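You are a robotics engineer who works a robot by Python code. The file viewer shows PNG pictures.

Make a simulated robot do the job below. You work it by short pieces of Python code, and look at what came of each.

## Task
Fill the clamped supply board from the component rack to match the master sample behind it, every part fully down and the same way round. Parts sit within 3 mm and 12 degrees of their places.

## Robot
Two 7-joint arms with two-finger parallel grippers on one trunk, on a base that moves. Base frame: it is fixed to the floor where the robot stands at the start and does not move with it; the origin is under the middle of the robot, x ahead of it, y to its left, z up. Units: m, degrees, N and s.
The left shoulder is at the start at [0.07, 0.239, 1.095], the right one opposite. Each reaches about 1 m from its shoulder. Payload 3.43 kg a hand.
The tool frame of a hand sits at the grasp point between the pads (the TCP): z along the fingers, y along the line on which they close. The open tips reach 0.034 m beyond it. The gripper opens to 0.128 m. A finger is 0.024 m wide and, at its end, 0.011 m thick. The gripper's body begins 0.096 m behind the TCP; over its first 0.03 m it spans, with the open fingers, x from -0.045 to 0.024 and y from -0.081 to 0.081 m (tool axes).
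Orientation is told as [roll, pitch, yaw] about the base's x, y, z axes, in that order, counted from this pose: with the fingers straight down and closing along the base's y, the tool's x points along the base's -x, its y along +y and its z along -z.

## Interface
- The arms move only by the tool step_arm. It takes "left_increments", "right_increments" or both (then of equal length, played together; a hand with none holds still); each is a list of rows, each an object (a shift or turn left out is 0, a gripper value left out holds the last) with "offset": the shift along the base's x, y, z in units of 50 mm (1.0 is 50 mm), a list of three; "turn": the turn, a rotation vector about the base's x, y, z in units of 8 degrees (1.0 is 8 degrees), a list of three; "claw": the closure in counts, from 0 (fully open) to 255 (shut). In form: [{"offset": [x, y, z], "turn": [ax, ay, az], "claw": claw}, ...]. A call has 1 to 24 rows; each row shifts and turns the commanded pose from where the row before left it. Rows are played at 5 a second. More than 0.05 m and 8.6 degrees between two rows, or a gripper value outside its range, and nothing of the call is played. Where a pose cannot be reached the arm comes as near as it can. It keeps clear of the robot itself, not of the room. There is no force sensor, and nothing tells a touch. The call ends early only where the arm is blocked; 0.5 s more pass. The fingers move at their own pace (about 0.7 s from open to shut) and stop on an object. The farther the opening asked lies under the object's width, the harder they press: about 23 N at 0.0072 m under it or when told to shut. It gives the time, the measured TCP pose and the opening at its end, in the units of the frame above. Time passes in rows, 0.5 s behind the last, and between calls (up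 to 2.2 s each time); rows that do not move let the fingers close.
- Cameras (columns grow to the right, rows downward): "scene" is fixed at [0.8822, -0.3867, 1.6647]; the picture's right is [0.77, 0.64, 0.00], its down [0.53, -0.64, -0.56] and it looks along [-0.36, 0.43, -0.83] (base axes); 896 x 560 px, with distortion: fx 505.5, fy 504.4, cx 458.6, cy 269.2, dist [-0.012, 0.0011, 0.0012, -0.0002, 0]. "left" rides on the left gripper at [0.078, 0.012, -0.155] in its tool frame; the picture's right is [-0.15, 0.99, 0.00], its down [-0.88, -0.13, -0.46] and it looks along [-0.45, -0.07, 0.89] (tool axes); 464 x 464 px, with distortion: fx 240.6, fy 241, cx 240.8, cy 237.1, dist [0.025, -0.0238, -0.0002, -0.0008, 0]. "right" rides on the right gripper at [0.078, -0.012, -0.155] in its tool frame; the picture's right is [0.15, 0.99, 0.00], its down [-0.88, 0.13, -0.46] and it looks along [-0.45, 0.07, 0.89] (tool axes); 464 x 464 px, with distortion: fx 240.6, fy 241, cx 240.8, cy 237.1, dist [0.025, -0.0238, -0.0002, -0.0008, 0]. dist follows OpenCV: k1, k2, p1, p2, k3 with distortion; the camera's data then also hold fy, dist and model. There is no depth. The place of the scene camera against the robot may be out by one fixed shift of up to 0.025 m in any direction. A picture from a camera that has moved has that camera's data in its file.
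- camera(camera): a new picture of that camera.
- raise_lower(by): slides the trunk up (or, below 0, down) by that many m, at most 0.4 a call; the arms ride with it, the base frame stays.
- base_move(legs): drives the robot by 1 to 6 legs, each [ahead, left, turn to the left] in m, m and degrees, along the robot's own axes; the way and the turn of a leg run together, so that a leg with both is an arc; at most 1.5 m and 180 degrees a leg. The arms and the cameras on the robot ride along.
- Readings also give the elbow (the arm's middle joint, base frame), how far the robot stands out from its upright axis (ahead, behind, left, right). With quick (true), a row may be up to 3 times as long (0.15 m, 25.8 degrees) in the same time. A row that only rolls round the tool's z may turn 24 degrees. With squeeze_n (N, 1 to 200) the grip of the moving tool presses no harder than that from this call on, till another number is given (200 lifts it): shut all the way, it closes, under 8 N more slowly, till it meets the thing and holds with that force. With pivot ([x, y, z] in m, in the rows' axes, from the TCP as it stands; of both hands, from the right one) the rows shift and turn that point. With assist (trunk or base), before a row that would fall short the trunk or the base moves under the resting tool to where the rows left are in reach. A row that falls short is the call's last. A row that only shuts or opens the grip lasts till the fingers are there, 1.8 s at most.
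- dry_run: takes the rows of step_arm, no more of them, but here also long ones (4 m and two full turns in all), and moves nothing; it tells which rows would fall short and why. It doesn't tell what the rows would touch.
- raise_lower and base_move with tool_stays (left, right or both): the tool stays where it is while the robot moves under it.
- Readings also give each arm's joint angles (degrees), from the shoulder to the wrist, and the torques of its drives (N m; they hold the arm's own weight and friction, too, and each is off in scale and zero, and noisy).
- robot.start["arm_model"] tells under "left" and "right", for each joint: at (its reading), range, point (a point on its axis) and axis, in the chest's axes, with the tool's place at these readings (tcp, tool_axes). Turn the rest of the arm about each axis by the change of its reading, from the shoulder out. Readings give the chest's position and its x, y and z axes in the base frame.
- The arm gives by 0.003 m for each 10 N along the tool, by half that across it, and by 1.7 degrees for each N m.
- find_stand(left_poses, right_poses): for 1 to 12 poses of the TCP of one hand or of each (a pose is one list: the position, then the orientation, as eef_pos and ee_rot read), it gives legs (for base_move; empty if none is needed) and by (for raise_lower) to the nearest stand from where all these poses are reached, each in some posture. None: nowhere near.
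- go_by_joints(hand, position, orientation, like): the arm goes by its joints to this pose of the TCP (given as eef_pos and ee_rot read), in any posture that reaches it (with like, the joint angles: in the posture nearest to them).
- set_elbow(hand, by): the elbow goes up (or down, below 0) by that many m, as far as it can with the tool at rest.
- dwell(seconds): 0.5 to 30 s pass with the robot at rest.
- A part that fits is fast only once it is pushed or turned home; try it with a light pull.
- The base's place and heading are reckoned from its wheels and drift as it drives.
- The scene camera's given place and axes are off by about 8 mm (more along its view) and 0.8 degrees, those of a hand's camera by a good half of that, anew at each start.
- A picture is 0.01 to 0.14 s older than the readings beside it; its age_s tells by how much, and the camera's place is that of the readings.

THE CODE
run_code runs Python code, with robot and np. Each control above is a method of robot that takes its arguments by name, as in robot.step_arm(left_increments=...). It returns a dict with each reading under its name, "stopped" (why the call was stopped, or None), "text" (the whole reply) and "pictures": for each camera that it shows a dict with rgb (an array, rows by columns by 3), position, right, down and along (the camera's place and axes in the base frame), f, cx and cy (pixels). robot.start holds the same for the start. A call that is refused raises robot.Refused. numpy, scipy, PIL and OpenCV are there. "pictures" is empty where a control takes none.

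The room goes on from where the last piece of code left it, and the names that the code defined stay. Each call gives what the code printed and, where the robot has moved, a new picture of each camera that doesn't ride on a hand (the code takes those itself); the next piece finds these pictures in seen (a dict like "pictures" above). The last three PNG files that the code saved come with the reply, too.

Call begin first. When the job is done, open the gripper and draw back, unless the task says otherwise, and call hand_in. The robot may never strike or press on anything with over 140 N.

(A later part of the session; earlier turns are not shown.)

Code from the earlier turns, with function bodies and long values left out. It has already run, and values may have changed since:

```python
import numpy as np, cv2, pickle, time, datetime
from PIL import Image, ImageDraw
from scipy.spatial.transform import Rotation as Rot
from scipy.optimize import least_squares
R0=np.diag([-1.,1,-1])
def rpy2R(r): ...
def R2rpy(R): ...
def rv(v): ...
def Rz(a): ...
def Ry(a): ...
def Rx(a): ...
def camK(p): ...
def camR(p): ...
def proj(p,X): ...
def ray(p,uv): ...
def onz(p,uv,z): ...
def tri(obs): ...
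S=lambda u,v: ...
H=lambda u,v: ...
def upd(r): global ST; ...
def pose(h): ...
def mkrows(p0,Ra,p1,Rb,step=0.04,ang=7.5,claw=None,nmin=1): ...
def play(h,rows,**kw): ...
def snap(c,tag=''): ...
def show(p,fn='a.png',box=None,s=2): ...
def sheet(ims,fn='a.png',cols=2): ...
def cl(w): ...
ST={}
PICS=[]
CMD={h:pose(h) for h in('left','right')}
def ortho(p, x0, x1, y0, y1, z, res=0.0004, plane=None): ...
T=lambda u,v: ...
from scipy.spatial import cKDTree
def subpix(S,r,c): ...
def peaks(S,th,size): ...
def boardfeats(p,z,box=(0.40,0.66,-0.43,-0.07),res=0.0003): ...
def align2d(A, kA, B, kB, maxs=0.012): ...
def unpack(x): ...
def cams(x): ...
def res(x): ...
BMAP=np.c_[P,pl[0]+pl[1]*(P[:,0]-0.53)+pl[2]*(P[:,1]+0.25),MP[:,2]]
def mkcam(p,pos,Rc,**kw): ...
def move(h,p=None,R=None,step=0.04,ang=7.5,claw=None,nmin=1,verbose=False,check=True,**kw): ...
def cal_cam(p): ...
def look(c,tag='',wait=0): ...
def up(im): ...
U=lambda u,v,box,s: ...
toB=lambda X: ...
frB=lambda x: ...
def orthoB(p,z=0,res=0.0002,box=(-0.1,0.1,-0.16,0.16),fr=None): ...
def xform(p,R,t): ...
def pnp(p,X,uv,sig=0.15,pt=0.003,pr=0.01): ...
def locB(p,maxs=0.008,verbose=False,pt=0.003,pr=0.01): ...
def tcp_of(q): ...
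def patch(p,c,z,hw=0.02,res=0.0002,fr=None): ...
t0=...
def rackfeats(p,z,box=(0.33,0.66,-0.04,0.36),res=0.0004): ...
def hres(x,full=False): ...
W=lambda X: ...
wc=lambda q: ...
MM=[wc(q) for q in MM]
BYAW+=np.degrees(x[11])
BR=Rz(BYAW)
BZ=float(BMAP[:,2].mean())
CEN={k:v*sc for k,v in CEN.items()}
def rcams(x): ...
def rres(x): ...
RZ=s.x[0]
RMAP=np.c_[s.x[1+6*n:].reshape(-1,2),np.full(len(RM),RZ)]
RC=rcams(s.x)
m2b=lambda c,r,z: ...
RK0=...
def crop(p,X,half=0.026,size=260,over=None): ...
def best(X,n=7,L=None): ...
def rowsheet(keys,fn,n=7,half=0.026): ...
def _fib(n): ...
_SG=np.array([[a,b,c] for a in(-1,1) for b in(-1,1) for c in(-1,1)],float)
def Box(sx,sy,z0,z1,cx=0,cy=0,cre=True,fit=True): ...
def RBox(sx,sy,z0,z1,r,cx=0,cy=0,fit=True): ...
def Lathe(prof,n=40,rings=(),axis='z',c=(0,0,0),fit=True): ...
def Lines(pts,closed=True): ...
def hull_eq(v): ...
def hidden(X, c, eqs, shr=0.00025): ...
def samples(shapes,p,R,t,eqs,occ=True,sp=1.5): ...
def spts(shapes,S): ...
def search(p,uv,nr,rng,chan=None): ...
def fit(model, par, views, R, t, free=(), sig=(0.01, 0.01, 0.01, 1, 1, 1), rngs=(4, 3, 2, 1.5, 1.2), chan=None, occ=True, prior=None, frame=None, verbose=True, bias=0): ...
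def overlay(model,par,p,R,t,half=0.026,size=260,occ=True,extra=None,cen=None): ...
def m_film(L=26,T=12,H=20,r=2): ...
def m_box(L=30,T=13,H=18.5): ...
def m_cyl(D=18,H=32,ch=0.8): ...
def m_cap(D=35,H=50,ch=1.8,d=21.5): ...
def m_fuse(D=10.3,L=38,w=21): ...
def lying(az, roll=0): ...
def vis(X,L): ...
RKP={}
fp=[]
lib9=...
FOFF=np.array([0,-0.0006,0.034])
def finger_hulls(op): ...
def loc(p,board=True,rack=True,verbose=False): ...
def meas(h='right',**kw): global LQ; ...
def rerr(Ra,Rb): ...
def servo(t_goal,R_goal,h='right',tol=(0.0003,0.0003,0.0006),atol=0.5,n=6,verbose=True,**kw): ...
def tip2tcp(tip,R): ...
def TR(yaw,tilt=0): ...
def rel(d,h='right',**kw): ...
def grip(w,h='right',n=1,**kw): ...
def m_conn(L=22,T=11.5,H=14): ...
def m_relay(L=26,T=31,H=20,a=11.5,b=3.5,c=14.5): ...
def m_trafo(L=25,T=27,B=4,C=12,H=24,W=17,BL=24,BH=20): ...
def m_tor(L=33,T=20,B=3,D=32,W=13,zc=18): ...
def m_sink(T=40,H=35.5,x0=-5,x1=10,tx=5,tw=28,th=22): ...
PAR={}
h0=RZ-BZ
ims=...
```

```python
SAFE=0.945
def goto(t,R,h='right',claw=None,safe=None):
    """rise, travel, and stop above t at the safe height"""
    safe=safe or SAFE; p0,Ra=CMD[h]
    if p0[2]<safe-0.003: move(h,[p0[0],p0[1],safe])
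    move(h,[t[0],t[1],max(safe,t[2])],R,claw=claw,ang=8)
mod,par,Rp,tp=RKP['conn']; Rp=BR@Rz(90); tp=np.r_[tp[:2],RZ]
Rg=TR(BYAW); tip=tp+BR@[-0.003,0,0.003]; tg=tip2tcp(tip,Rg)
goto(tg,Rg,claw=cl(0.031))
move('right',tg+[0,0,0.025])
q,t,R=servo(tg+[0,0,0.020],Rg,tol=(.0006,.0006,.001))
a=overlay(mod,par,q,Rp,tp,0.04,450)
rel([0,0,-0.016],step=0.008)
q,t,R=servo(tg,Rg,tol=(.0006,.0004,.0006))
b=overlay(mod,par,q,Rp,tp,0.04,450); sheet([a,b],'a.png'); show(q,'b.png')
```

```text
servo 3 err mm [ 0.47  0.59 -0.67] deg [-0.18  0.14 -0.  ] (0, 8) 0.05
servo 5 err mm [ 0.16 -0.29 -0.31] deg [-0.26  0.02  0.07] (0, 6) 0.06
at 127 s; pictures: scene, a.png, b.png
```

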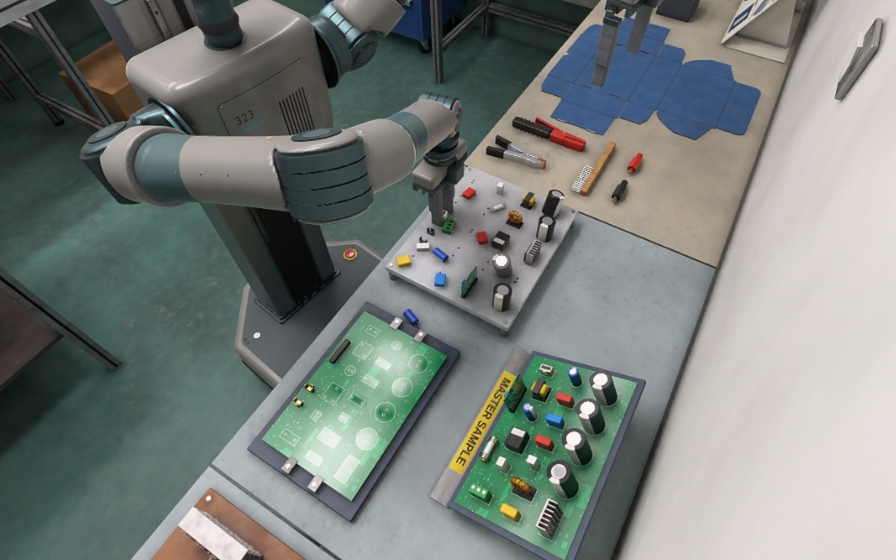

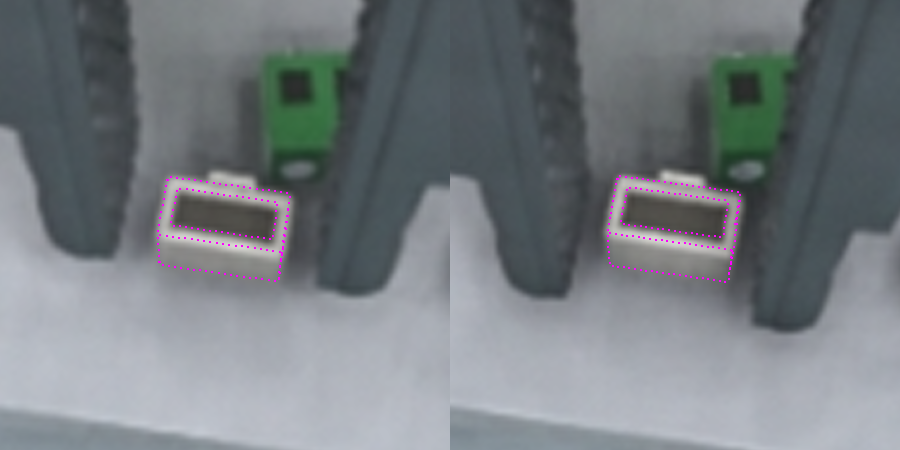

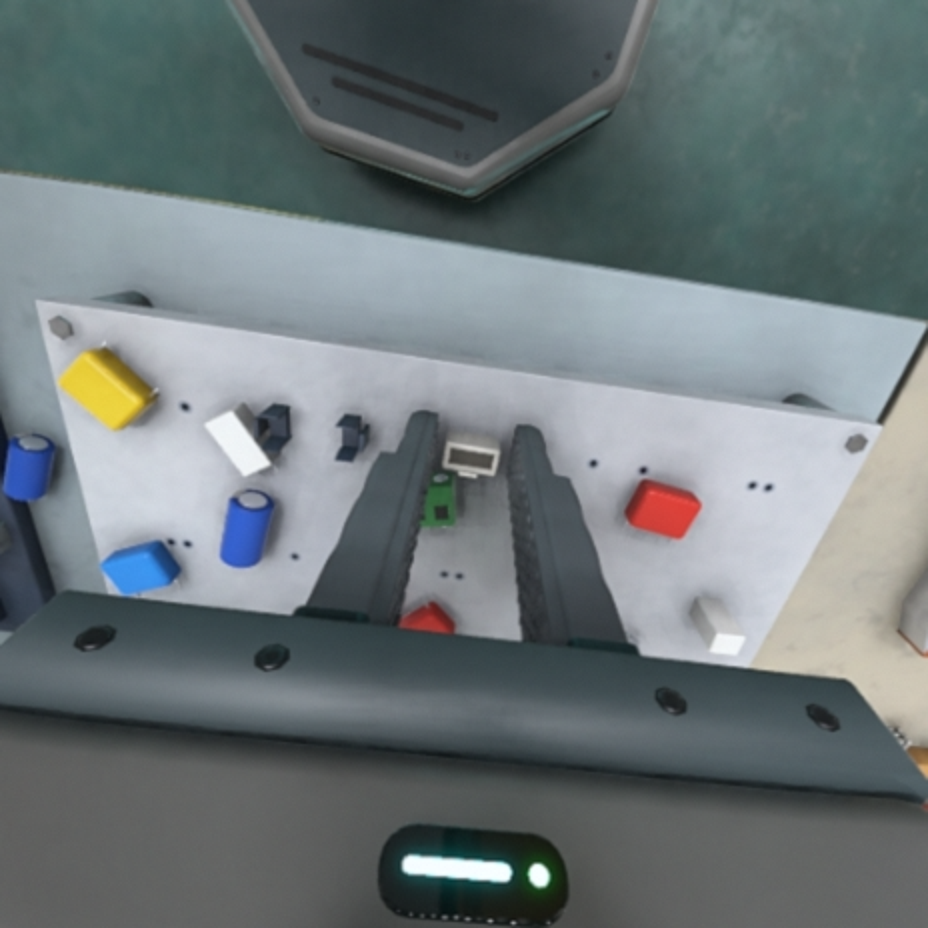

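```python
lib10=r'''
def to_hand(q,Rp,tp):
    t,R=tcp_of(q); return R.T@Rp,R.T@(tp-t)
def from_hand(q,Hd):
    t,R=tcp_of(q); return R@Hd[0],R@Hd[1]+t
def toolcam(q):
    t,R=tcp_of(q); return xform(q,R.T,-R.T@t)
def fit_hand(mod,par,qs,Hd,sig=(.002,.001,.001,.01,.06,.01),prior=None,**kw):
    R,t,_=fit(mod,par,[toolcam(q) for q in qs],Hd[0],Hd[1],sig=sig,rngs=kw.pop('rngs',(2.5,1.5,1.2)),prior=prior,**kw)
    print('  in hand: moved mm',((t-Hd[1])*1e3).round(2),'deg',rerr(R,Hd[0]).round(1),' t',(t*1e3).round(2))
    return R,t
def ov_hand(mod,par,q,Hd,half=0.03,size=400,extra=None): return overlay(mod,par,q,*from_hand(q,Hd),half,size,extra=extra)
'''
open('lib10.py','w').write(lib10); exec(lib10)
print(grip(0))
q1,t,R=meas(); Hd0=to_hand(q1,Rp,tp); Hd=fit_hand(mod,par,[q1],Hd0); ims=[ov_hand(mod,par,q1,Hd)]
for dz in(0.004,0.004,0.015):
    rel([0,0,dz],step=0.003); q,t2,R=meas(); print('rose',((t2-t)*1e3).round(2),ST['right_opening'],ST['right_joint torques']); Hd=fit_hand(mod,par,[q],Hd); ims.append(ov_hand(mod,par,q,Hd))
sheet(ims,'a.png',4)
```

```text
0.0212
fit n 84 good 76 med px 0.14 sd mm [0.56 0.2  0.88] deg [0.5 1.4 0.5] {}
  in hand: moved mm [ 0.42  0.55 -0.23] deg [ 0.  -3.2  0.1]  t [-3.06 -0.3  37.32]
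rose [ 0.87 -0.3   3.99] 0.0212 [21.3, 7.77, 7.65, -1.6, 0.34, 0.42, -0.24]
fit n 85 good 84 med px 0.14 sd mm [0.42 0.2  0.87] deg [0.5 0.8 0.5] {}
  in hand: moved mm [ 0.17  0.01 -0.24] deg [-0.   0.2  0. ]  t [-2.88 -0.3  37.09]
rose [ 0.22 -0.48  8.43] 0.0212 [21.52, 7.89, 7.3, -1.28, 0.35, 0.45, -0.25]
fit n 85 good 84 med px 0.12 sd mm [0.39 0.2  0.86] deg [0.5 0.7 0.5] {}
  in hand: moved mm [ 0.18  0.01 -0.23] deg [-0.   0.2  0.1]  t [-2.71 -0.29 36.86]
rose [-0.44  0.83 22.17] 0.0212 [21.21, 7.75, 7.54, -1.47, 0.39, 0.51, -0.27]
fit n 86 good 82 med px 0.15 sd mm [0.4  0.19 0.87] deg [0.5 0.7 0.5] {}
  in hand: moved mm [ 0.39 -0.02 -0.34] deg [ 0.   0.9 -0. ]  t [-2.32 -0.31 36.51]
at 131 s; pictures: scene, a.png
```

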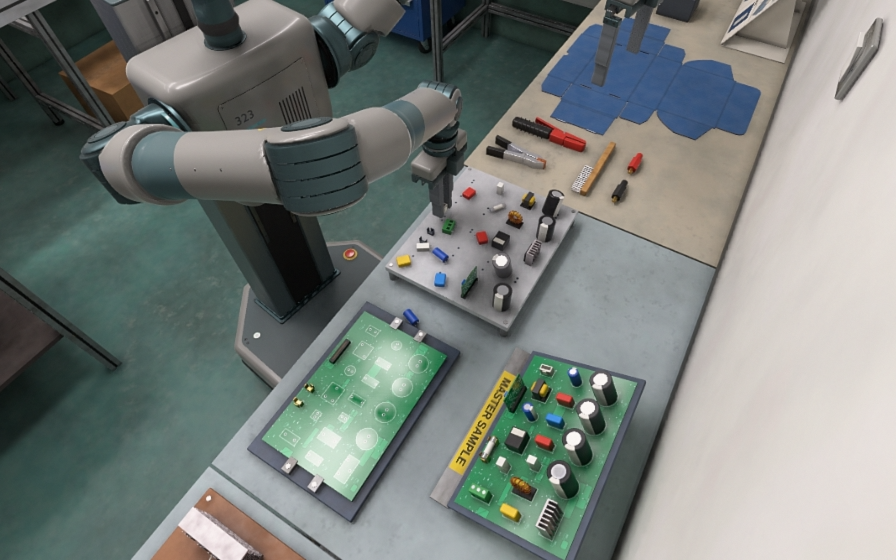

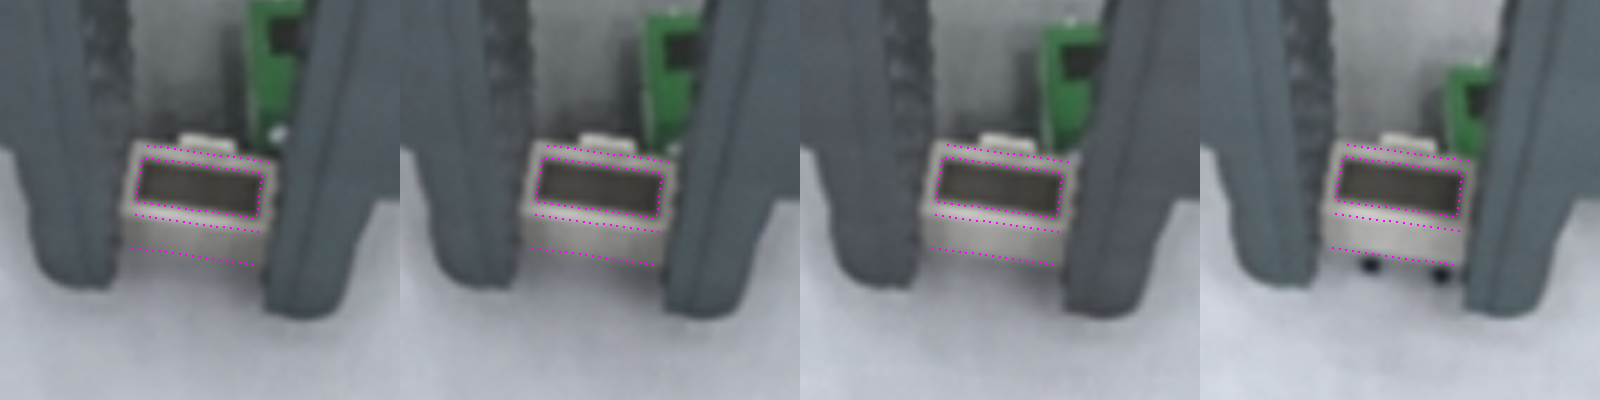

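```python
lib11=r'''
def target(k,yaw=0): return BR@Rz(yaw),frB(CEN[k])
def tool_for(Rp,tp,Hd):
    R=Rp@Hd[0].T; return tp-R@Hd[1],R
def perr(q,Hd,tg):
    Rp,tp=from_hand(q,Hd); return BR.T@(tp-tg[1])*1e3,BR.T@rerr(Rp,tg[0])
def descend(Hd,tg,hs,gain=0.7,h='right',cb=None,lat=True):
    """step down; hs: drops in mm per step"""
    for d in hs:
        e,ea=perr(LQ,Hd,tg); c=-BR@np.r_[e[:2],0]*1e-3*gain*lat
        move(h,CMD[h][0]+c+[0,0,-d*1e-3],check=False)
        q,t,R=meas(h,rack=False); e,ea=perr(q,Hd,tg)
        print('d',d,'part err',e.round(2),'deg',ea.round(1),'true-cmd',((t-CMD[h][0])*1e3).round(1),q['nfeat'][0],'tq',ST[h+'_joint torques'][:4],ST[h+'_opening'])
        if cb: cb(q)
'''
open('lib11.py','w').write(lib11); exec(lib11)
Hd=fit_hand(mod,par,[q1,q],Hd0,sig=(.002,.001,.00015,.005,.015,.01))
tg=target('conn'); tt,Rt_=tool_for(*tg,Hd); print(R2rpy(Rt_))
goto(tt,Rt_); move('right',tt+[0,0,0.02]); q,t,R=servo(tt+[0,0,0.016],Rt_,tol=(.001,.001,.001),rack=False)
Hd=fit_hand(mod,par,[q1,q],Hd0,sig=(.002,.001,.00015,.005,.015,.01)); tt,Rt_=tool_for(*tg,Hd)
q,t,R=servo(tt+[0,0,0.008],Rt_,tol=(.00025,.00025,.0006),rack=False,n=8); print(perr(q,Hd,tg))
sheet([ov_hand(mod,par,q,Hd,size=600)],'a.png'); show(q,'b.png')
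```

```text
fit n 168 good 156 med px 0.15 sd mm [0.15 0.13 0.15] deg [0.3 0.5 0.4] {}
  in hand: moved mm [ 0.9   0.57 -0.02] deg [-0.  -1.1  0.1]  t [-2.59 -0.28 37.54]
[  0.1973   1.0086 -81.9579]
servo 1 err mm [-0.8   0.33 -0.18] deg [-0.1   0.    0.06] (35, 0) 0.13
fit n 168 good 152 med px 0.16 sd mm [0.14 0.13 0.15] deg [0.3 0.5 0.4] {}
  in hand: moved mm [ 0.84  0.58 -0.01] deg [-0.  -1.1  0.1]  t [-2.64 -0.27 37.55]
servo 8 err mm [0.1  0.77 0.3 ] deg [-0.14  0.03  0.04] (38, 0) 0.12
(array([-0.1737, -0.6626,  7.6913]), array([ 0.1308, -0.046 , -0.0417]))
at 140 s; pictures: scene, a.png, b.png
```

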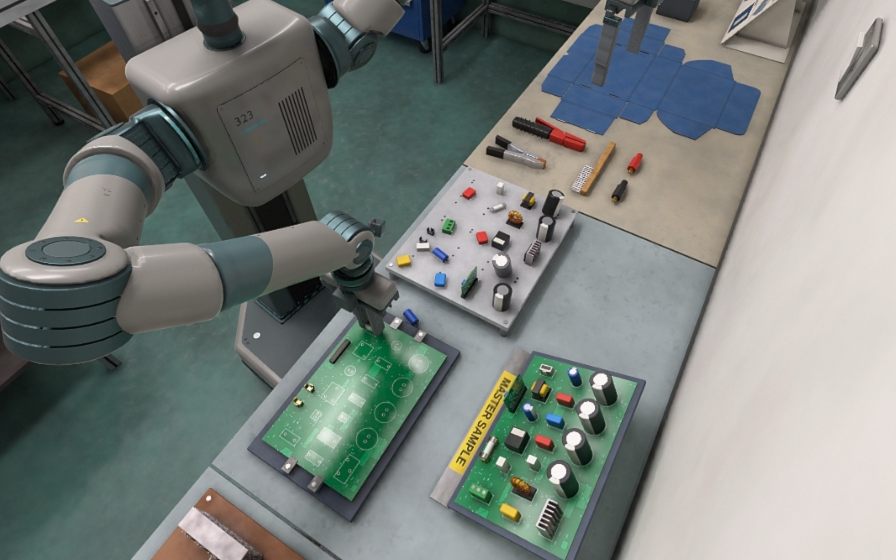

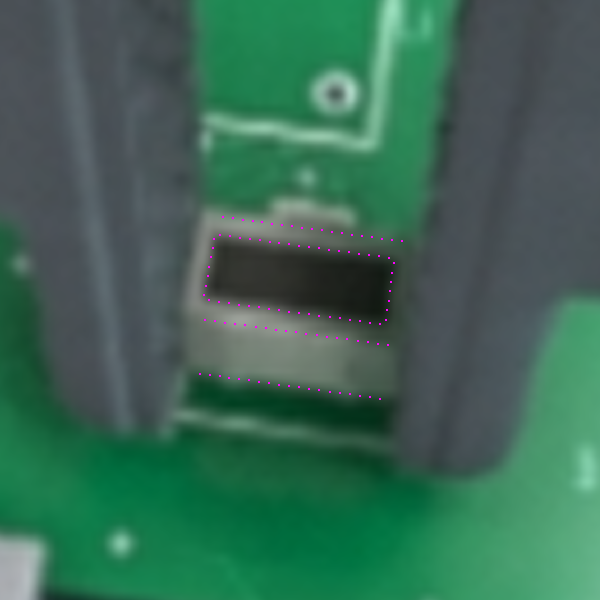

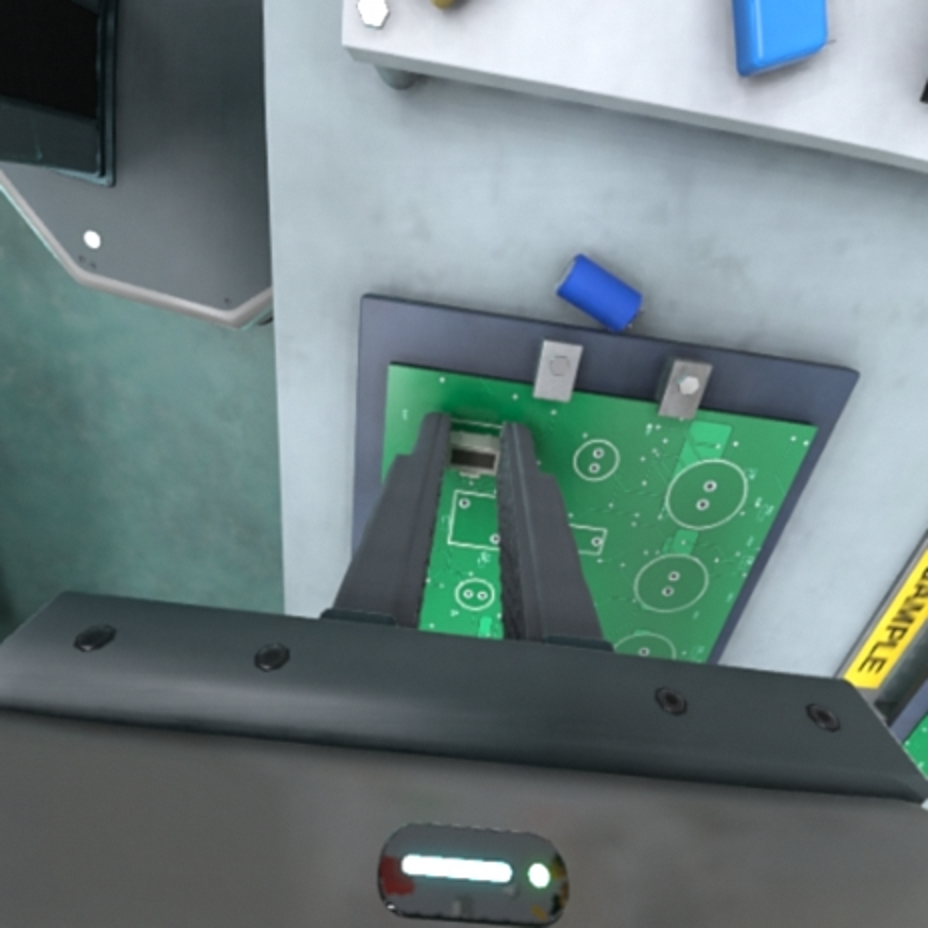

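```python
ims=[]
def cb(q):
    global Hc
    Hc=fit_hand(mod,par,[q],Hd,sig=(.002,.001,.00015,.005,.05,.01),verbose=False); ims.append(ov_hand(mod,par,q,Hd,size=300))
descend(Hd,tg,[0.5,1,1,1,1,1,1],cb=cb); sheet(ims,'a.png',4)
```

```text
d 0.5 part err [ 0.97 -0.36  7.21] deg [ 0.1 -0.  -0.1] true-cmd [ 0.9 -3.6  1.9] 34 tq [20.72, 1.1, 6.39, -0.77] 0.0212
  in hand: moved mm [-0.04  0.01 -0.  ] deg [ 0.  0. -0.]  t [-2.68 -0.26 37.55]
d 1 part err [-0.44  0.93  5.75] deg [ 0.1 -0.  -0.1] true-cmd [-0.  -2.7  1.5] 36 tq [20.75, 1.06, 6.45, -0.4] 0.0212
  in hand: moved mm [-0.16 -0.01 -0.01] deg [-0.  -0.6  0. ]  t [-2.81 -0.28 37.54]
d 1 part err [0.55 0.63 5.39] deg [ 0.1 -0.  -0. ] true-cmd [ 0.6 -2.3  2.1] 36 tq [20.6, 1.77, 5.72, -0.43] 0.0212
  in hand: moved mm [-0.1  -0.01 -0.  ] deg [-0.  -0.3  0. ]  t [-2.75 -0.28 37.55]
d 1 part err [-0.81 -0.41  3.8 ] deg [ 0.1 -0.  -0.1] true-cmd [-0.3 -3.   1.5] 34 tq [20.54, 1.84, 5.52, 0.02] 0.0212
  in hand: moved mm [-0.01  0.   -0.01] deg [-0. -0. -0.]  t [-2.65 -0.27 37.54]
d 1 part err [-0.01  0.03  3.03] deg [ 0.1 -0.  -0.1] true-cmd [-0.  -2.8  1.7] 35 tq [20.32, 0.71, 5.82, -0.48] 0.0212
  in hand: moved mm [-0.2  -0.01 -0.01] deg [-0.  -0.9  0.1]  t [-2.84 -0.28 37.54]
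d 1 part err [-0.43 -0.21  2.35] deg [ 0.1 -0.  -0. ] true-cmd [-0.4 -3.1  2.1] 35 tq [20.89, 1.96, 5.81, 0.16] 0.0212
  in hand: moved mm [-0.23 -0.   -0.01] deg [-0.  -0.9  0.1]  t [-2.87 -0.27 37.54]
d 1 part err [-0.35 -0.42  0.89] deg [ 0.1 -0.1 -0. ] true-cmd [-0.6 -3.5  1.6] 35 tq [20.23, 0.79, 5.98, 0.0] 0.0212
  in hand: moved mm [-0.41 -0.01 -0.01] deg [-0.  -1.7  0.1]  t [-3.05 -0.28 37.54]
at 144 s; pictures: scene, a.png
```

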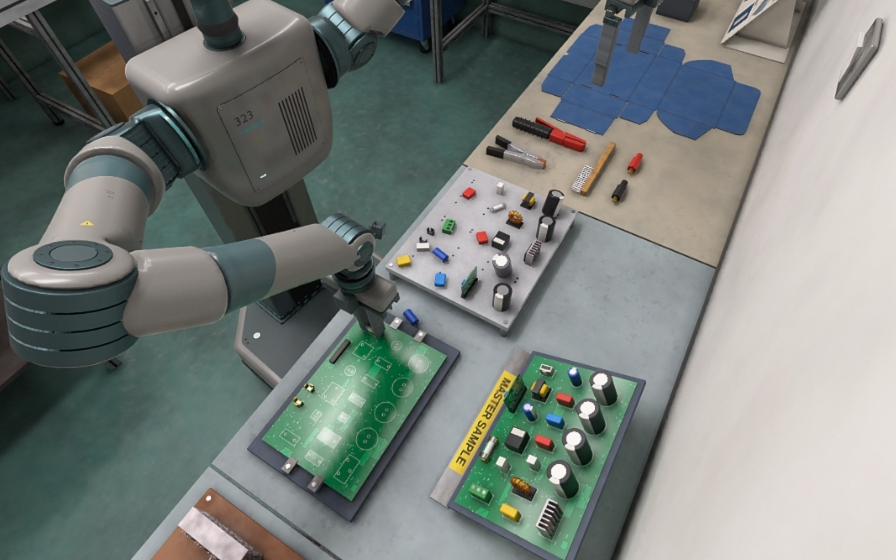

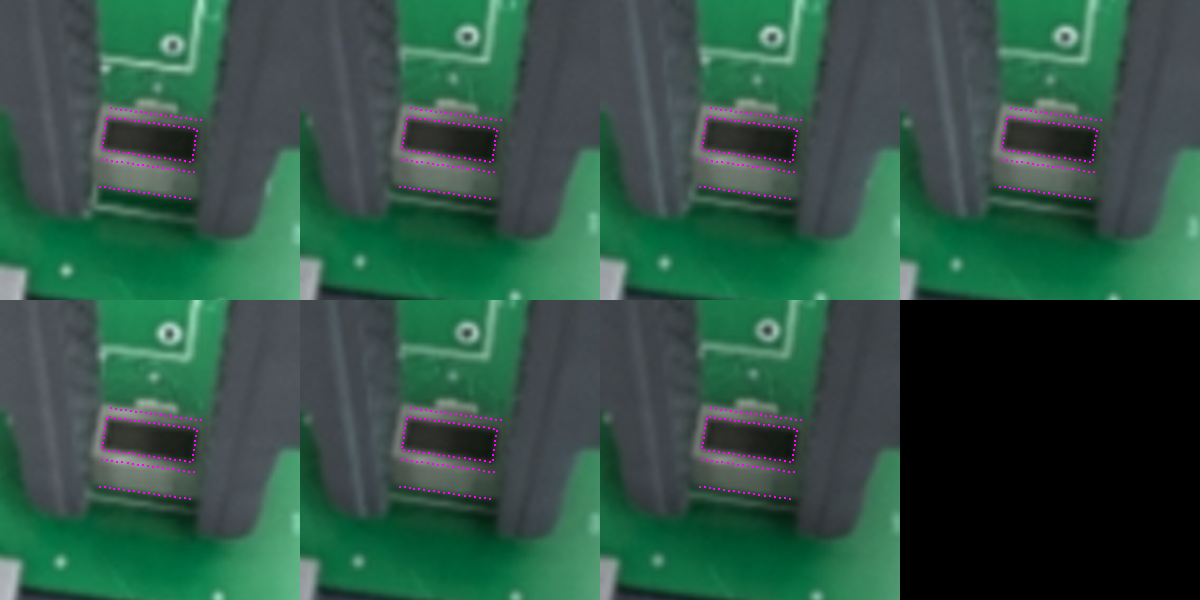

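```python
ims=[]
descend(Hd,tg,[1,1,1,1],cb=cb,gain=0.3); sheet(ims,'a.png',4)
```

```text
d 1 part err [-0.33 -0.43  0.87] deg [ 0.1 -0.1 -0. ] true-cmd [-0.7 -3.6  2.6] 34 tq [20.08, 1.04, 5.68, 0.0] 0.0212
  in hand: moved mm [-0.39 -0.   -0.  ] deg [-0.  -1.6  0.1]  t [-3.04 -0.27 37.55]
d 1 part err [-0.04 -0.44 -1.48] deg [ 0.   0.  -0.1] true-cmd [-0.4 -3.7  1.2] 37 tq [20.34, 1.1, 6.05, 0.22] 0.0212
  in hand: moved mm [ 1.98 -0.   -0.02] deg [ 0.   7.3 -0. ]  t [-0.66 -0.27 37.53]
d 1 part err [-0.01 -0.43 -1.57] deg [ 0.1 -0.  -0.1] true-cmd [-0.4 -3.8  2.1] 37 tq [21.05, 1.38, 6.14, -0.29] 0.0212
  in hand: moved mm [ 1.96  0.01 -0.02] deg [ 0.   7.2 -0. ]  t [-0.68 -0.25 37.53]
d 1 part err [ 0.49 -0.44 -2.18] deg [-0.   0.1 -0.1] true-cmd [ 0.2 -3.8  2.5] 38 tq [20.75, 1.71, 6.48, 0.12] 0.0212
  in hand: moved mm [ 1.67 -0.   -0.02] deg [ 0.   6.1 -0.1]  t [-0.98 -0.27 37.53]
at 146 s; pictures: scene, a.png
```

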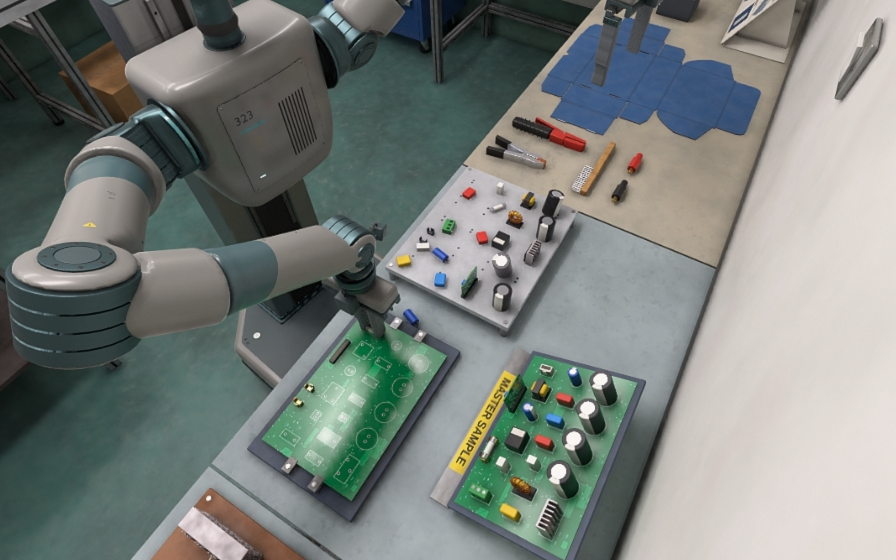

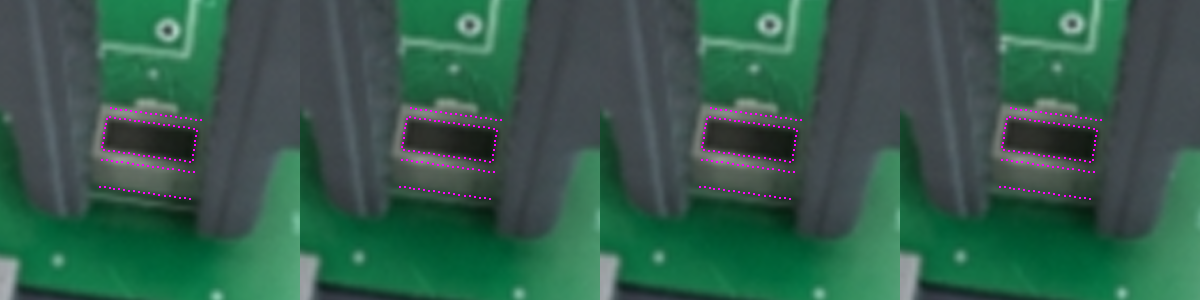

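```python
L=[p['loc'] for p in PICS[-11:]]
ims=[]
for q in (L[3],L[6],L[7],L[8],L[9],L[10]):
    Rp_,tp_=from_hand(q,Hd); ims.append(crop(q,tp_+[0,0,.006],0.02,600)); print(q['tcp'][0],tcp_of(q)[0],q['cmd'][0],q['rms'])
sheet(ims,'a.png',3)
```

```text
[ 0.4491 -0.1243  0.8419] [ 0.449  -0.1244  0.8419] [ 0.4493 -0.1214  0.8404] 0.133710381303866
[ 0.4493 -0.1246  0.8392] [ 0.4495 -0.1244  0.839 ] [ 0.4501 -0.1209  0.8374] 0.13097554528212618
[ 0.4493 -0.1246  0.8391] [ 0.4495 -0.1244  0.839 ] [ 0.4502 -0.1208  0.8364] 0.12873483686737539
[ 0.4499 -0.1235  0.8362] [ 0.4498 -0.1243  0.8366] [ 0.4502 -0.1206  0.8354] 0.14205017173845014
[ 0.4499 -0.1235  0.8361] [ 0.4498 -0.1243  0.8365] [ 0.4502 -0.1205  0.8344] 0.14297515160069327
[ 0.4501 -0.1236  0.8352] [ 0.4504 -0.1242  0.8359] [ 0.4502 -0.1204  0.8334] 0.14031236504280356
at 146 s; pictures: a.png
```

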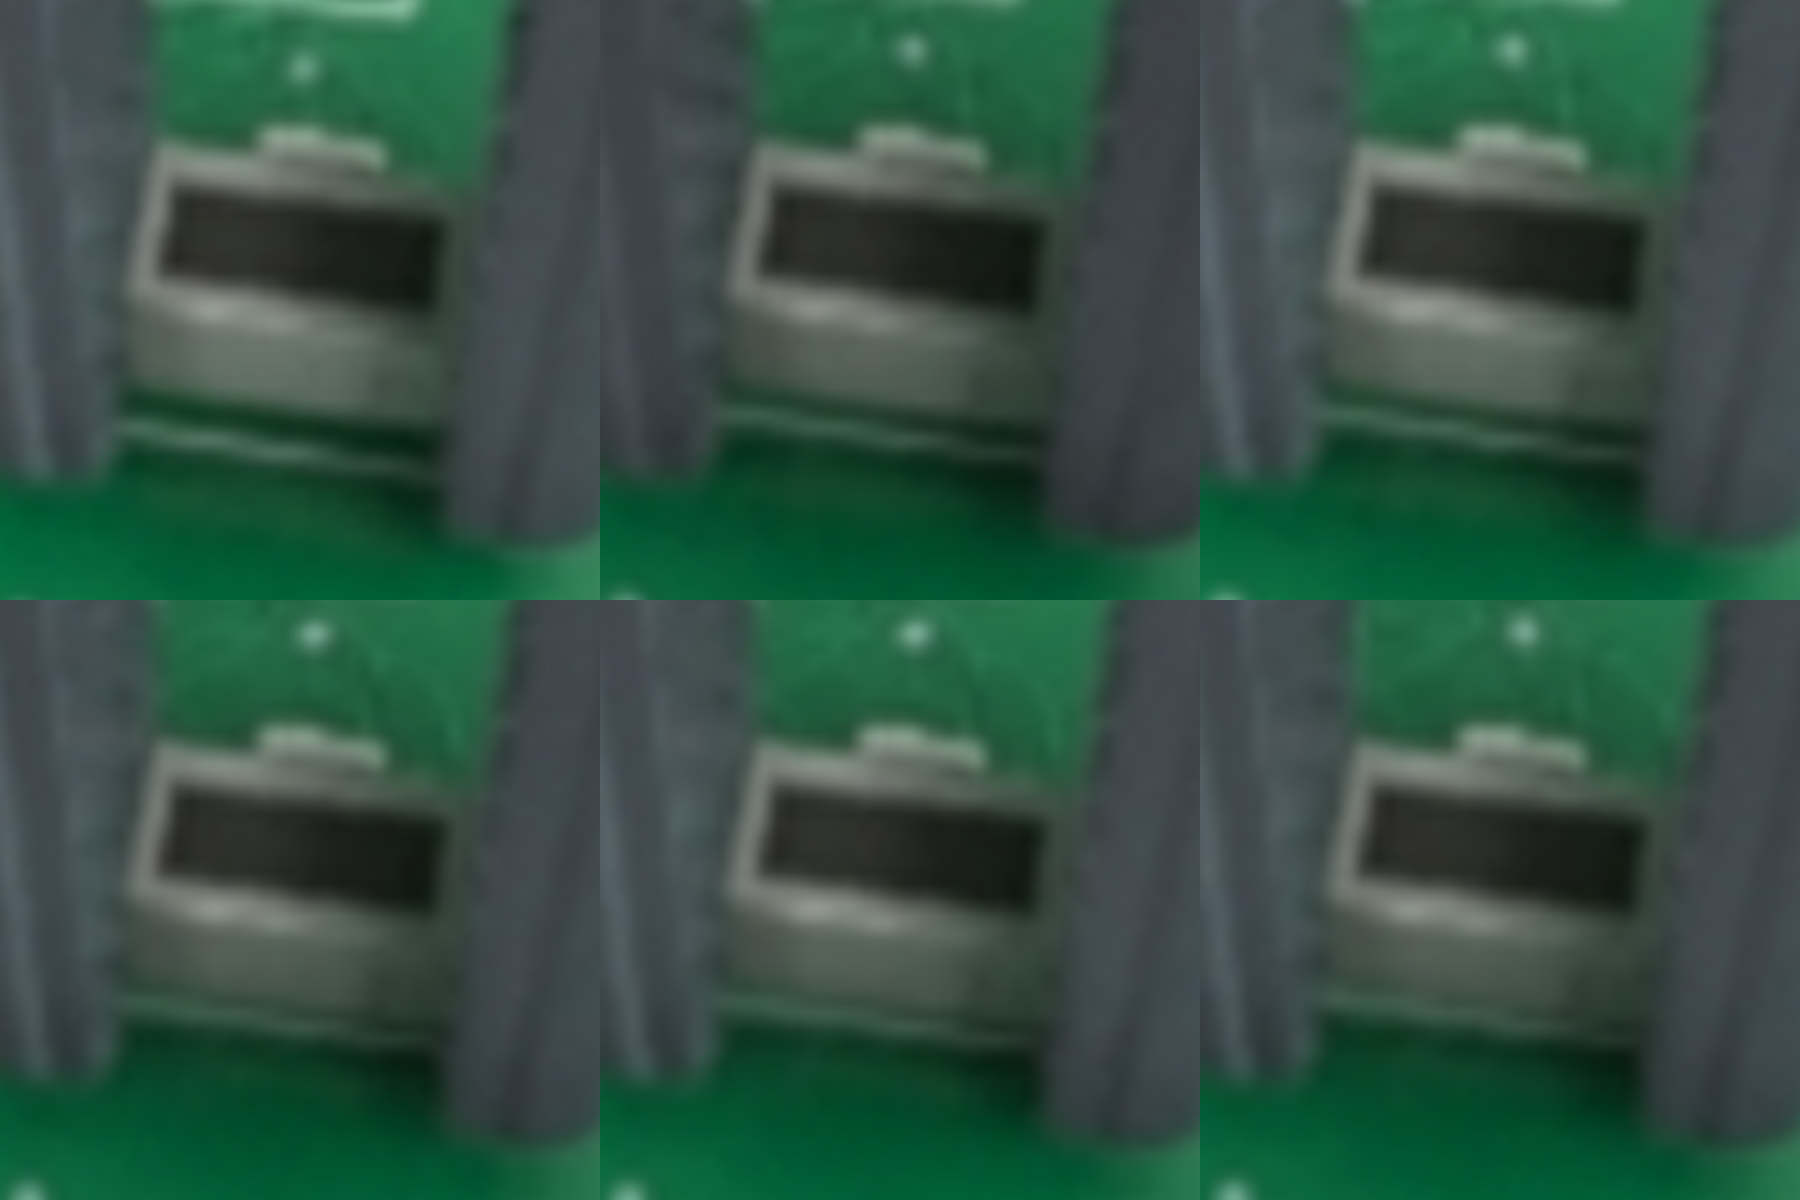

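```python
print(grip(0.031)); q,t,R=meas(rack=False); print(t,(t-CMD['right'][0])*1e3); V=[q]
rel([0,0,0.03],step=0.01); grip(0.10); V.append(meas()[0])
for P_,y,ti in [([0.45,-0.13,0.885],-82,-25),([0.45,-0.13,0.885],-30,-25),([0.47,-0.14,0.885],8,0)]:
    move('right',P_,TR(y,ti)); V.append(meas()[0])
R,t,_=fit(mod,par,V[1:],*tg,sig=(.003,.003,.003,.1,.1,.1),rngs=(2.5,2,1.5,1.2)); print(BR.T@(t-tg[1])*1e3,BR.T@rerr(R,tg[0]))
sheet([overlay(mod,par,q,*tg,0.02,400) for q in V]+[crop(q,tg[1]+[0,0,.007],0.02,400) for q in V],'a.png',5)
```

```text
0.031
[ 0.4506 -0.1238  0.8357] [ 0.4117 -3.4018  2.3097]
fit n 464 good 435 med px 0.25 sd mm [0.11 0.12 0.14] deg [0.5 0.5 0.4] {}
[ 0.1128  1.8698 -0.5168] [ 4.816   0.858  -0.6001]
at 154 s; pictures: scene, a.png
```

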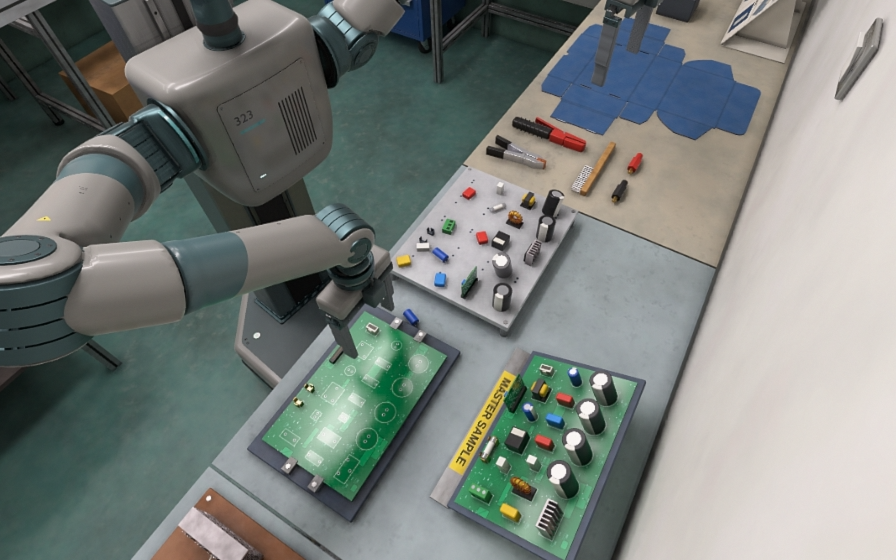

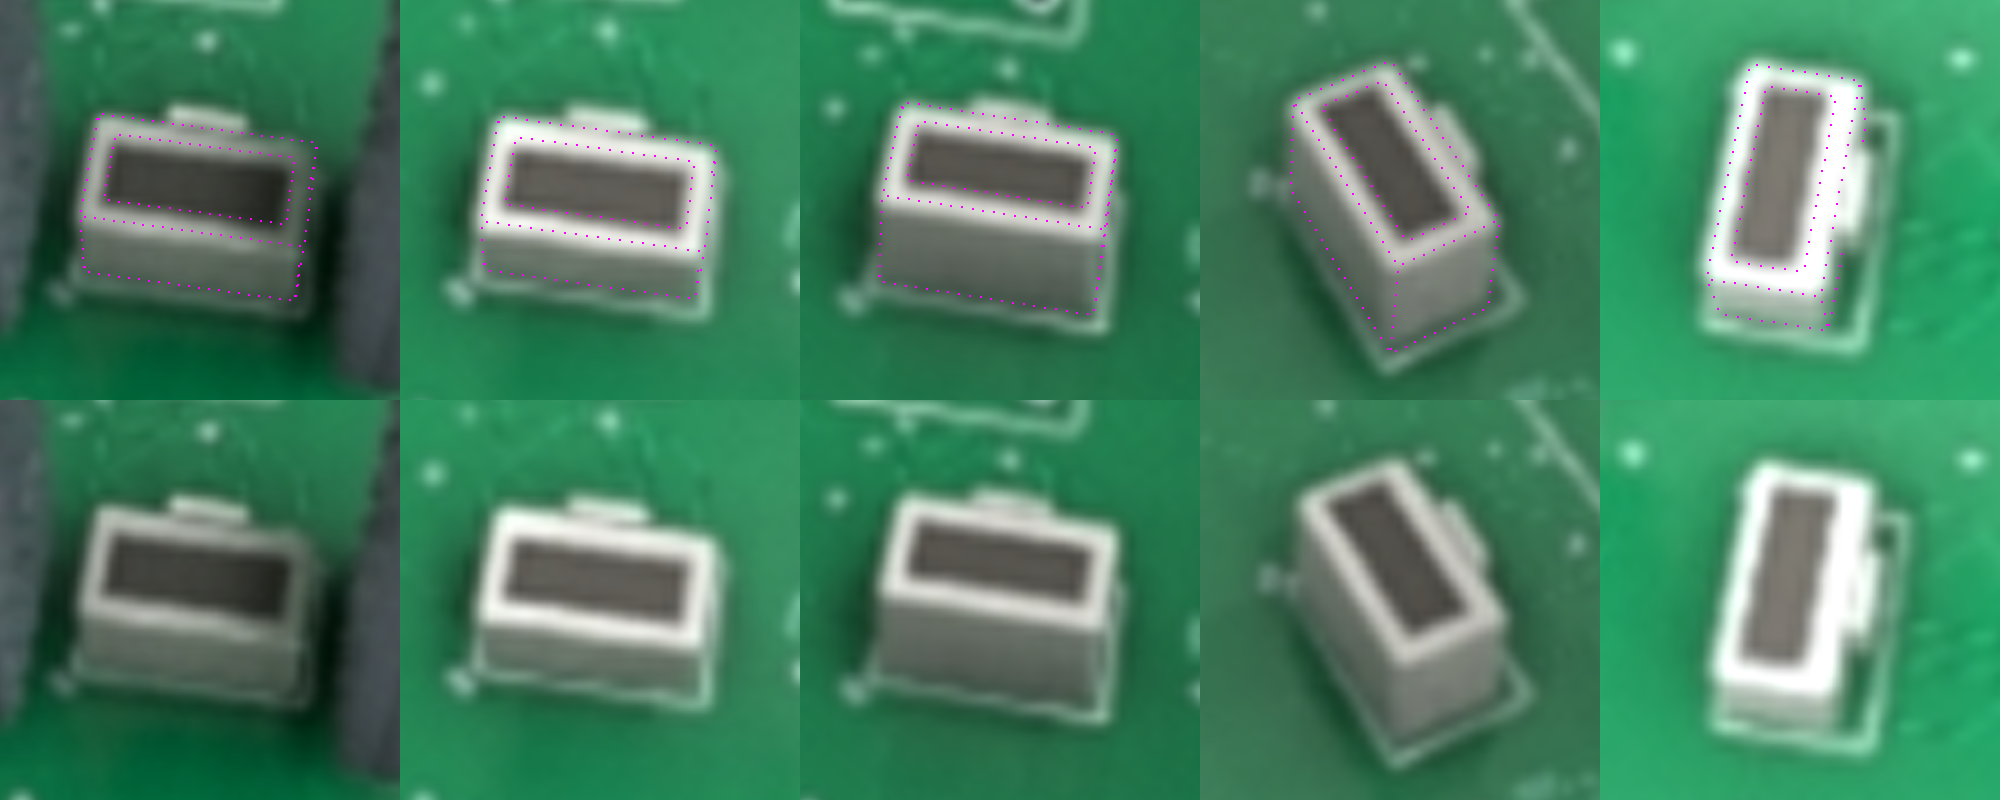

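```python
Rg=TR(BYAW-90); tc=tg[1]+BR@[0,0.0006,0]; tgp=tip2tcp(tc+[0,0,0.004],Rg)
move('right',tgp+[0,0,0.03],Rg,claw=cl(0.031)); servo(tgp+[0,0,0.018],Rg,tol=(.001,.001,.001))
rel([0,0,-0.015],step=0.008); q,t0,R=servo(tgp,Rg,tol=(.0005,.0008,.0008))
print(grip(0,squeeze_n=2)); q,t0,R=meas(); ims=[overlay(mod,par,q,tg[0],tc,0.02,400)]
for i in range(3):
    rel([0,0,0.0013]); q,t,R=meas(); print(((t-t0)*1e3).round(2),((t-CMD['right'][0])*1e3).round(1)); ims.append(overlay(mod,par,q,tg[0],tc,0.02,400))
sheet(ims,'a.png',4)
```

```text
Traceback (most recent call last):
  File "code39", line 3, in <module>
    move('right',tgp+[0,0,0.03],Rg,claw=cl(0.031)); servo(tgp+[0,0,0.018],Rg,tol=(.001,.001,.001))
                                                    ~~~~~^^^^^^^^^^^^^^^^^^^^^^^^^^^^^^^^^^^^^^^^^
RuntimeError: servo error too big [-0.0007  0.0034 -0.0143]
at 157 s; pictures: scene
```

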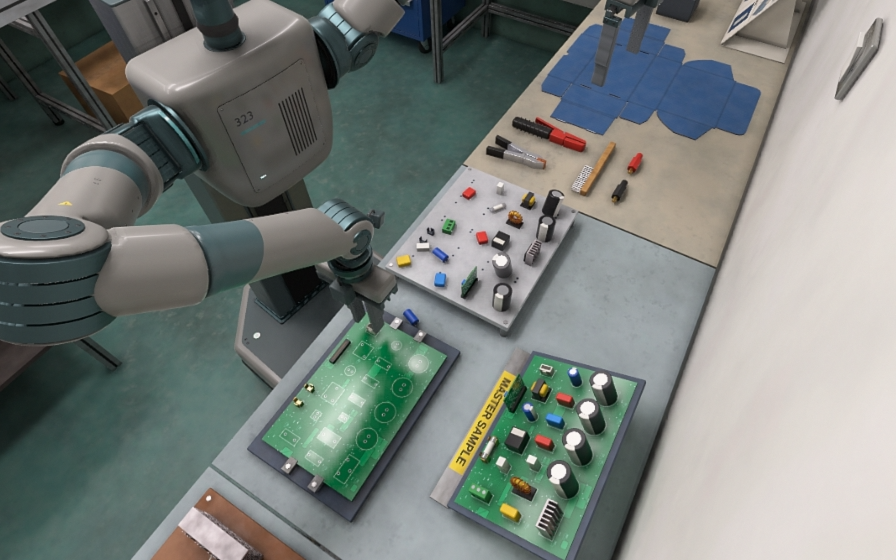

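```python
rel([0,0,-0.012]); servo(tgp+[0,0,0.018],Rg,tol=(.001,.001,.001))
rel([0,0,-0.015],step=0.008); q,t0,R=servo(tgp,Rg,tol=(.0005,.0008,.0008))
print(grip(0,squeeze_n=2)); q,t0,R=meas(); ims=[overlay(mod,par,q,tg[0],tc,0.02,400)]
for i in range(3):
    rel([0,0,0.0013]); q,t,R=meas(); print(((t-t0)*1e3).round(2),((t-CMD['right'][0])*1e3).round(1)); ims.append(overlay(mod,par,q,tg[0],tc,0.02,400))
sheet(ims,'a.png',4)
```

```text
servo 1 err mm [ 0.03 -0.28 -0.85] deg [ 0.12 -0.11 -0.13] (40, 0) 0.13
servo 1 err mm [ 0.06  0.01 -0.14] deg [ 0.12 -0.13 -0.15] (40, 0) 0.12
0.0217
[ 0.29 -0.43  1.04] [ 1.3 -3.2  2.1]
[ 0.26 -0.46  0.9 ] [ 1.2 -3.3  0.7]
[ 0.2  -0.33  3.31] [ 1.2 -3.1  1.8]
at 163 s; pictures: scene, a.png
```

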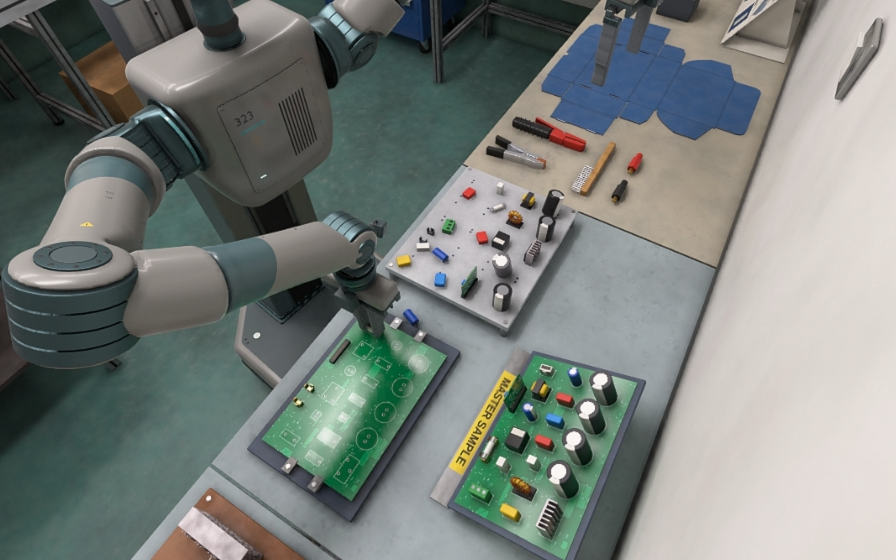

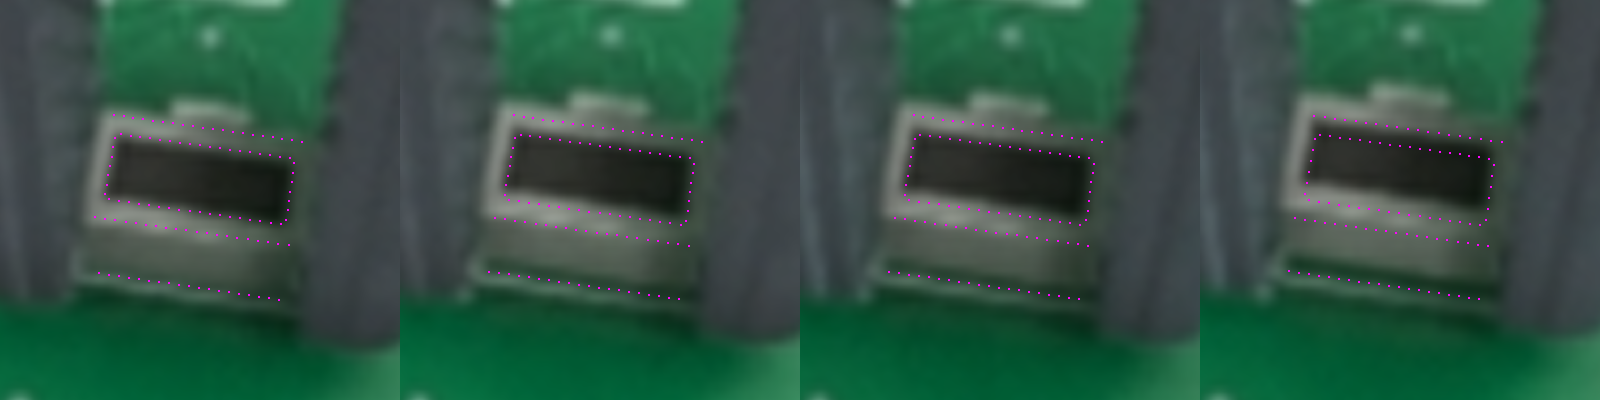

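```python
def m_rect(L=17.6,T=7,H=14.35): return [Lines([(a*L/2,b*T/2,H) for a,b in((1,1),(1,-1),(-1,-1),(-1,1))])]
ids=[p['id'] for p in PICS if 'loc' in p and np.linalg.norm(p['tcp'][0][:2]-[0.45,-0.124])<0.006 and p['tcp'][0][2]<0.85]
for i in ids[8:]:
    q=PICS[i]['loc']; R,t,_=fit(m_rect,dict(L=17.6,T=7,H=14.35),[q],tg[0],tg[1],sig=(.003,.003,.00001,1e-4,1e-4,.05),rngs=(2.5,2,1.5,1.2),verbose=False,occ=False)
    Hh_=to_hand(q,R,t); tt=tcp_of(q)[0]
    print(i,'open',q['open'],'hand',(BR.T@(tt-tg[1])*1e3).round(2),'apparent part xy',(BR.T@(t-tg[1])*1e3).round(2)[:2],'pix',proj(q,t+[0,0,.01435]).round(2))
```

```text
100 open 0.0212 hand [ 1.09  1.56 44.81] apparent part xy [ 0.87 -1.1 ] pix [235.9  226.33]
101 open 0.0212 hand [-0.33  2.85 43.34] apparent part xy [ 0.11 -1.67] pix [236.33 229.13]
102 open 0.0212 hand [ 0.66  2.54 42.99] apparent part xy [ 0.52 -1.81] pix [235.66 229.04]
103 open 0.0212 hand [-0.7   1.51 41.4 ] apparent part xy [-0.51 -2.14] pix [236.15 229.11]
104 open 0.0212 hand [ 0.12  1.94 40.63] apparent part xy [ 0.05 -1.33] pix [235.9  229.04]
105 open 0.0212 hand [-0.31  1.69 39.94] apparent part xy [-0.33 -1.29] pix [235.98 229.08]
106 open 0.0212 hand [-0.25  1.48 38.48] apparent part xy [-0.34 -0.84] pix [235.97 229.06]
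107 open 0.0212 hand [-0.22  1.48 38.46] apparent part xy [-0.31 -0.86] pix [235.98 229.09]
108 open 0.0212 hand [ 0.11  1.5  36.12] apparent part xy [-0.11  0.2 ] pix [235.98 229.07]
109 open 0.0212 hand [ 0.13  1.51 36.03] apparent part xy [-0.07  0.25] pix [236.   229.07]
110 open 0.0212 hand [ 0.69  1.55 35.41] apparent part xy [0.4  0.53] pix [235.97 229.09]
111 open 0.031 hand [ 1.    1.92 35.19] apparent part xy [0.37 0.83] pix [235.57 229.19]
119 open 0.0311 hand [ 0.57  1.85 41.07] apparent part xy [0.3  0.83] pix [236.32 225.71]
120 open 0.0311 hand [ 0.54  0.6  38.14] apparent part xy [0.33 0.85] pix [236.55 225.82]
121 open 0.0217 hand [ 0.5   0.77 38.91] apparent part xy [0.08 0.7 ] pix [236.25 225.73]
122 open 0.0218 hand [ 0.73  0.3  39.95] apparent part xy [ 0.38 -0.13] pix [236.24 225.69]
123 open 0.0218 hand [ 0.69  0.27 39.81] apparent part xy [ 0.38 -0.08] pix [236.24 225.7 ]
124 open 0.0218 hand [ 0.65  0.41 42.22] apparent part xy [ 0.47 -1.01] pix [236.27 225.69]
at 163 s; pictures: none, as the robot has not moved
```

```python
for name,VV,R_,t_ in [('master',vis(tg[1],MM),tg[0],tg[1]),('rack',vis(RKP['conn'][3],RC),BR@Rz(90),np.r_[RKP['conn'][3][:2],RZ]),('placed',[PICS[i]['loc'] for i in range(111,116)],tg[0],tg[1])]:
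    R,t,pa=fit(m_rect,dict(L=17.6,T=7,H=14.35),VV,R_,t_,free=('L','T'),sig=(.003,.003,.005,1e-3,1e-3,.05),rngs=(2,1.5,1.2))
    print(name,(BR.T@(t-t_)*1e3).round(2))
```

```text
fit n 140 good 140 med px 0.08 sd mm [0.1  0.09 0.19] deg [0.1 0.1 0.6] {'L': 17.27, 'T': 6.59}
master [-0.1   0.46 -0.41]
fit n 313 good 299 med px 0.10 sd mm [0.05 0.07 0.17] deg [0.1 0.1 0.4] {'L': 17.73, 'T': 6.69}
rack [-0.62  0.03 -0.1 ]
fit n 175 good 175 med px 0.07 sd mm [0.08 0.08 0.16] deg [0.1 0.1 0.5] {'L': 17.52, 'T': 6.69}
placed [ 0.32  0.71 -0.26]
at 163 s; pictures: none, as the robot has not moved
```

```python
grip(0,squeeze_n=200)
for d in(2.5,2,1.2):
    rel([-0.0001,0.0001,-d*1e-3]); q,t,R=meas(); print(((t-t0)*1e3).round(2),((t-CMD['right'][0])*1e3).round(1))
grip(0.031); rel([0,0,0.03],step=0.01); grip(0.10); V=[meas()[0]]
for P_,y,ti in [([0.45,-0.13,0.885],-82,-25),([0.47,-0.14,0.885],8,0)]:
    move('right',P_,TR(y,ti)); V.append(meas()[0])
R,t,pa=fit(m_rect,dict(L=17.5,T=6.7,H=14.35),V,*tg,sig=(.003,.003,.005,1e-3,1e-3,.05),rngs=(2,1.5,1.2)); print((BR.T@(t-tg[1])*1e3).round(2))
sheet([overlay(mod,par,q,*tg,0.02,400) for q in V],'a.png',5)
```

```text
[ 0.06 -0.52  1.36] [ 1.1 -3.4  2.3]
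[-0.63 -0.1  -0.04] [ 0.6 -3.1  2.9]
[-0.66 -0.1  -0.02] [ 0.6 -3.2  4.1]
fit n 102 good 102 med px 0.05 sd mm [0.1  0.08 0.17] deg [0.1 0.1 0.7] {}
[-0.41  0.74 -0.19]
at 173 s; pictures: scene, a.png
```

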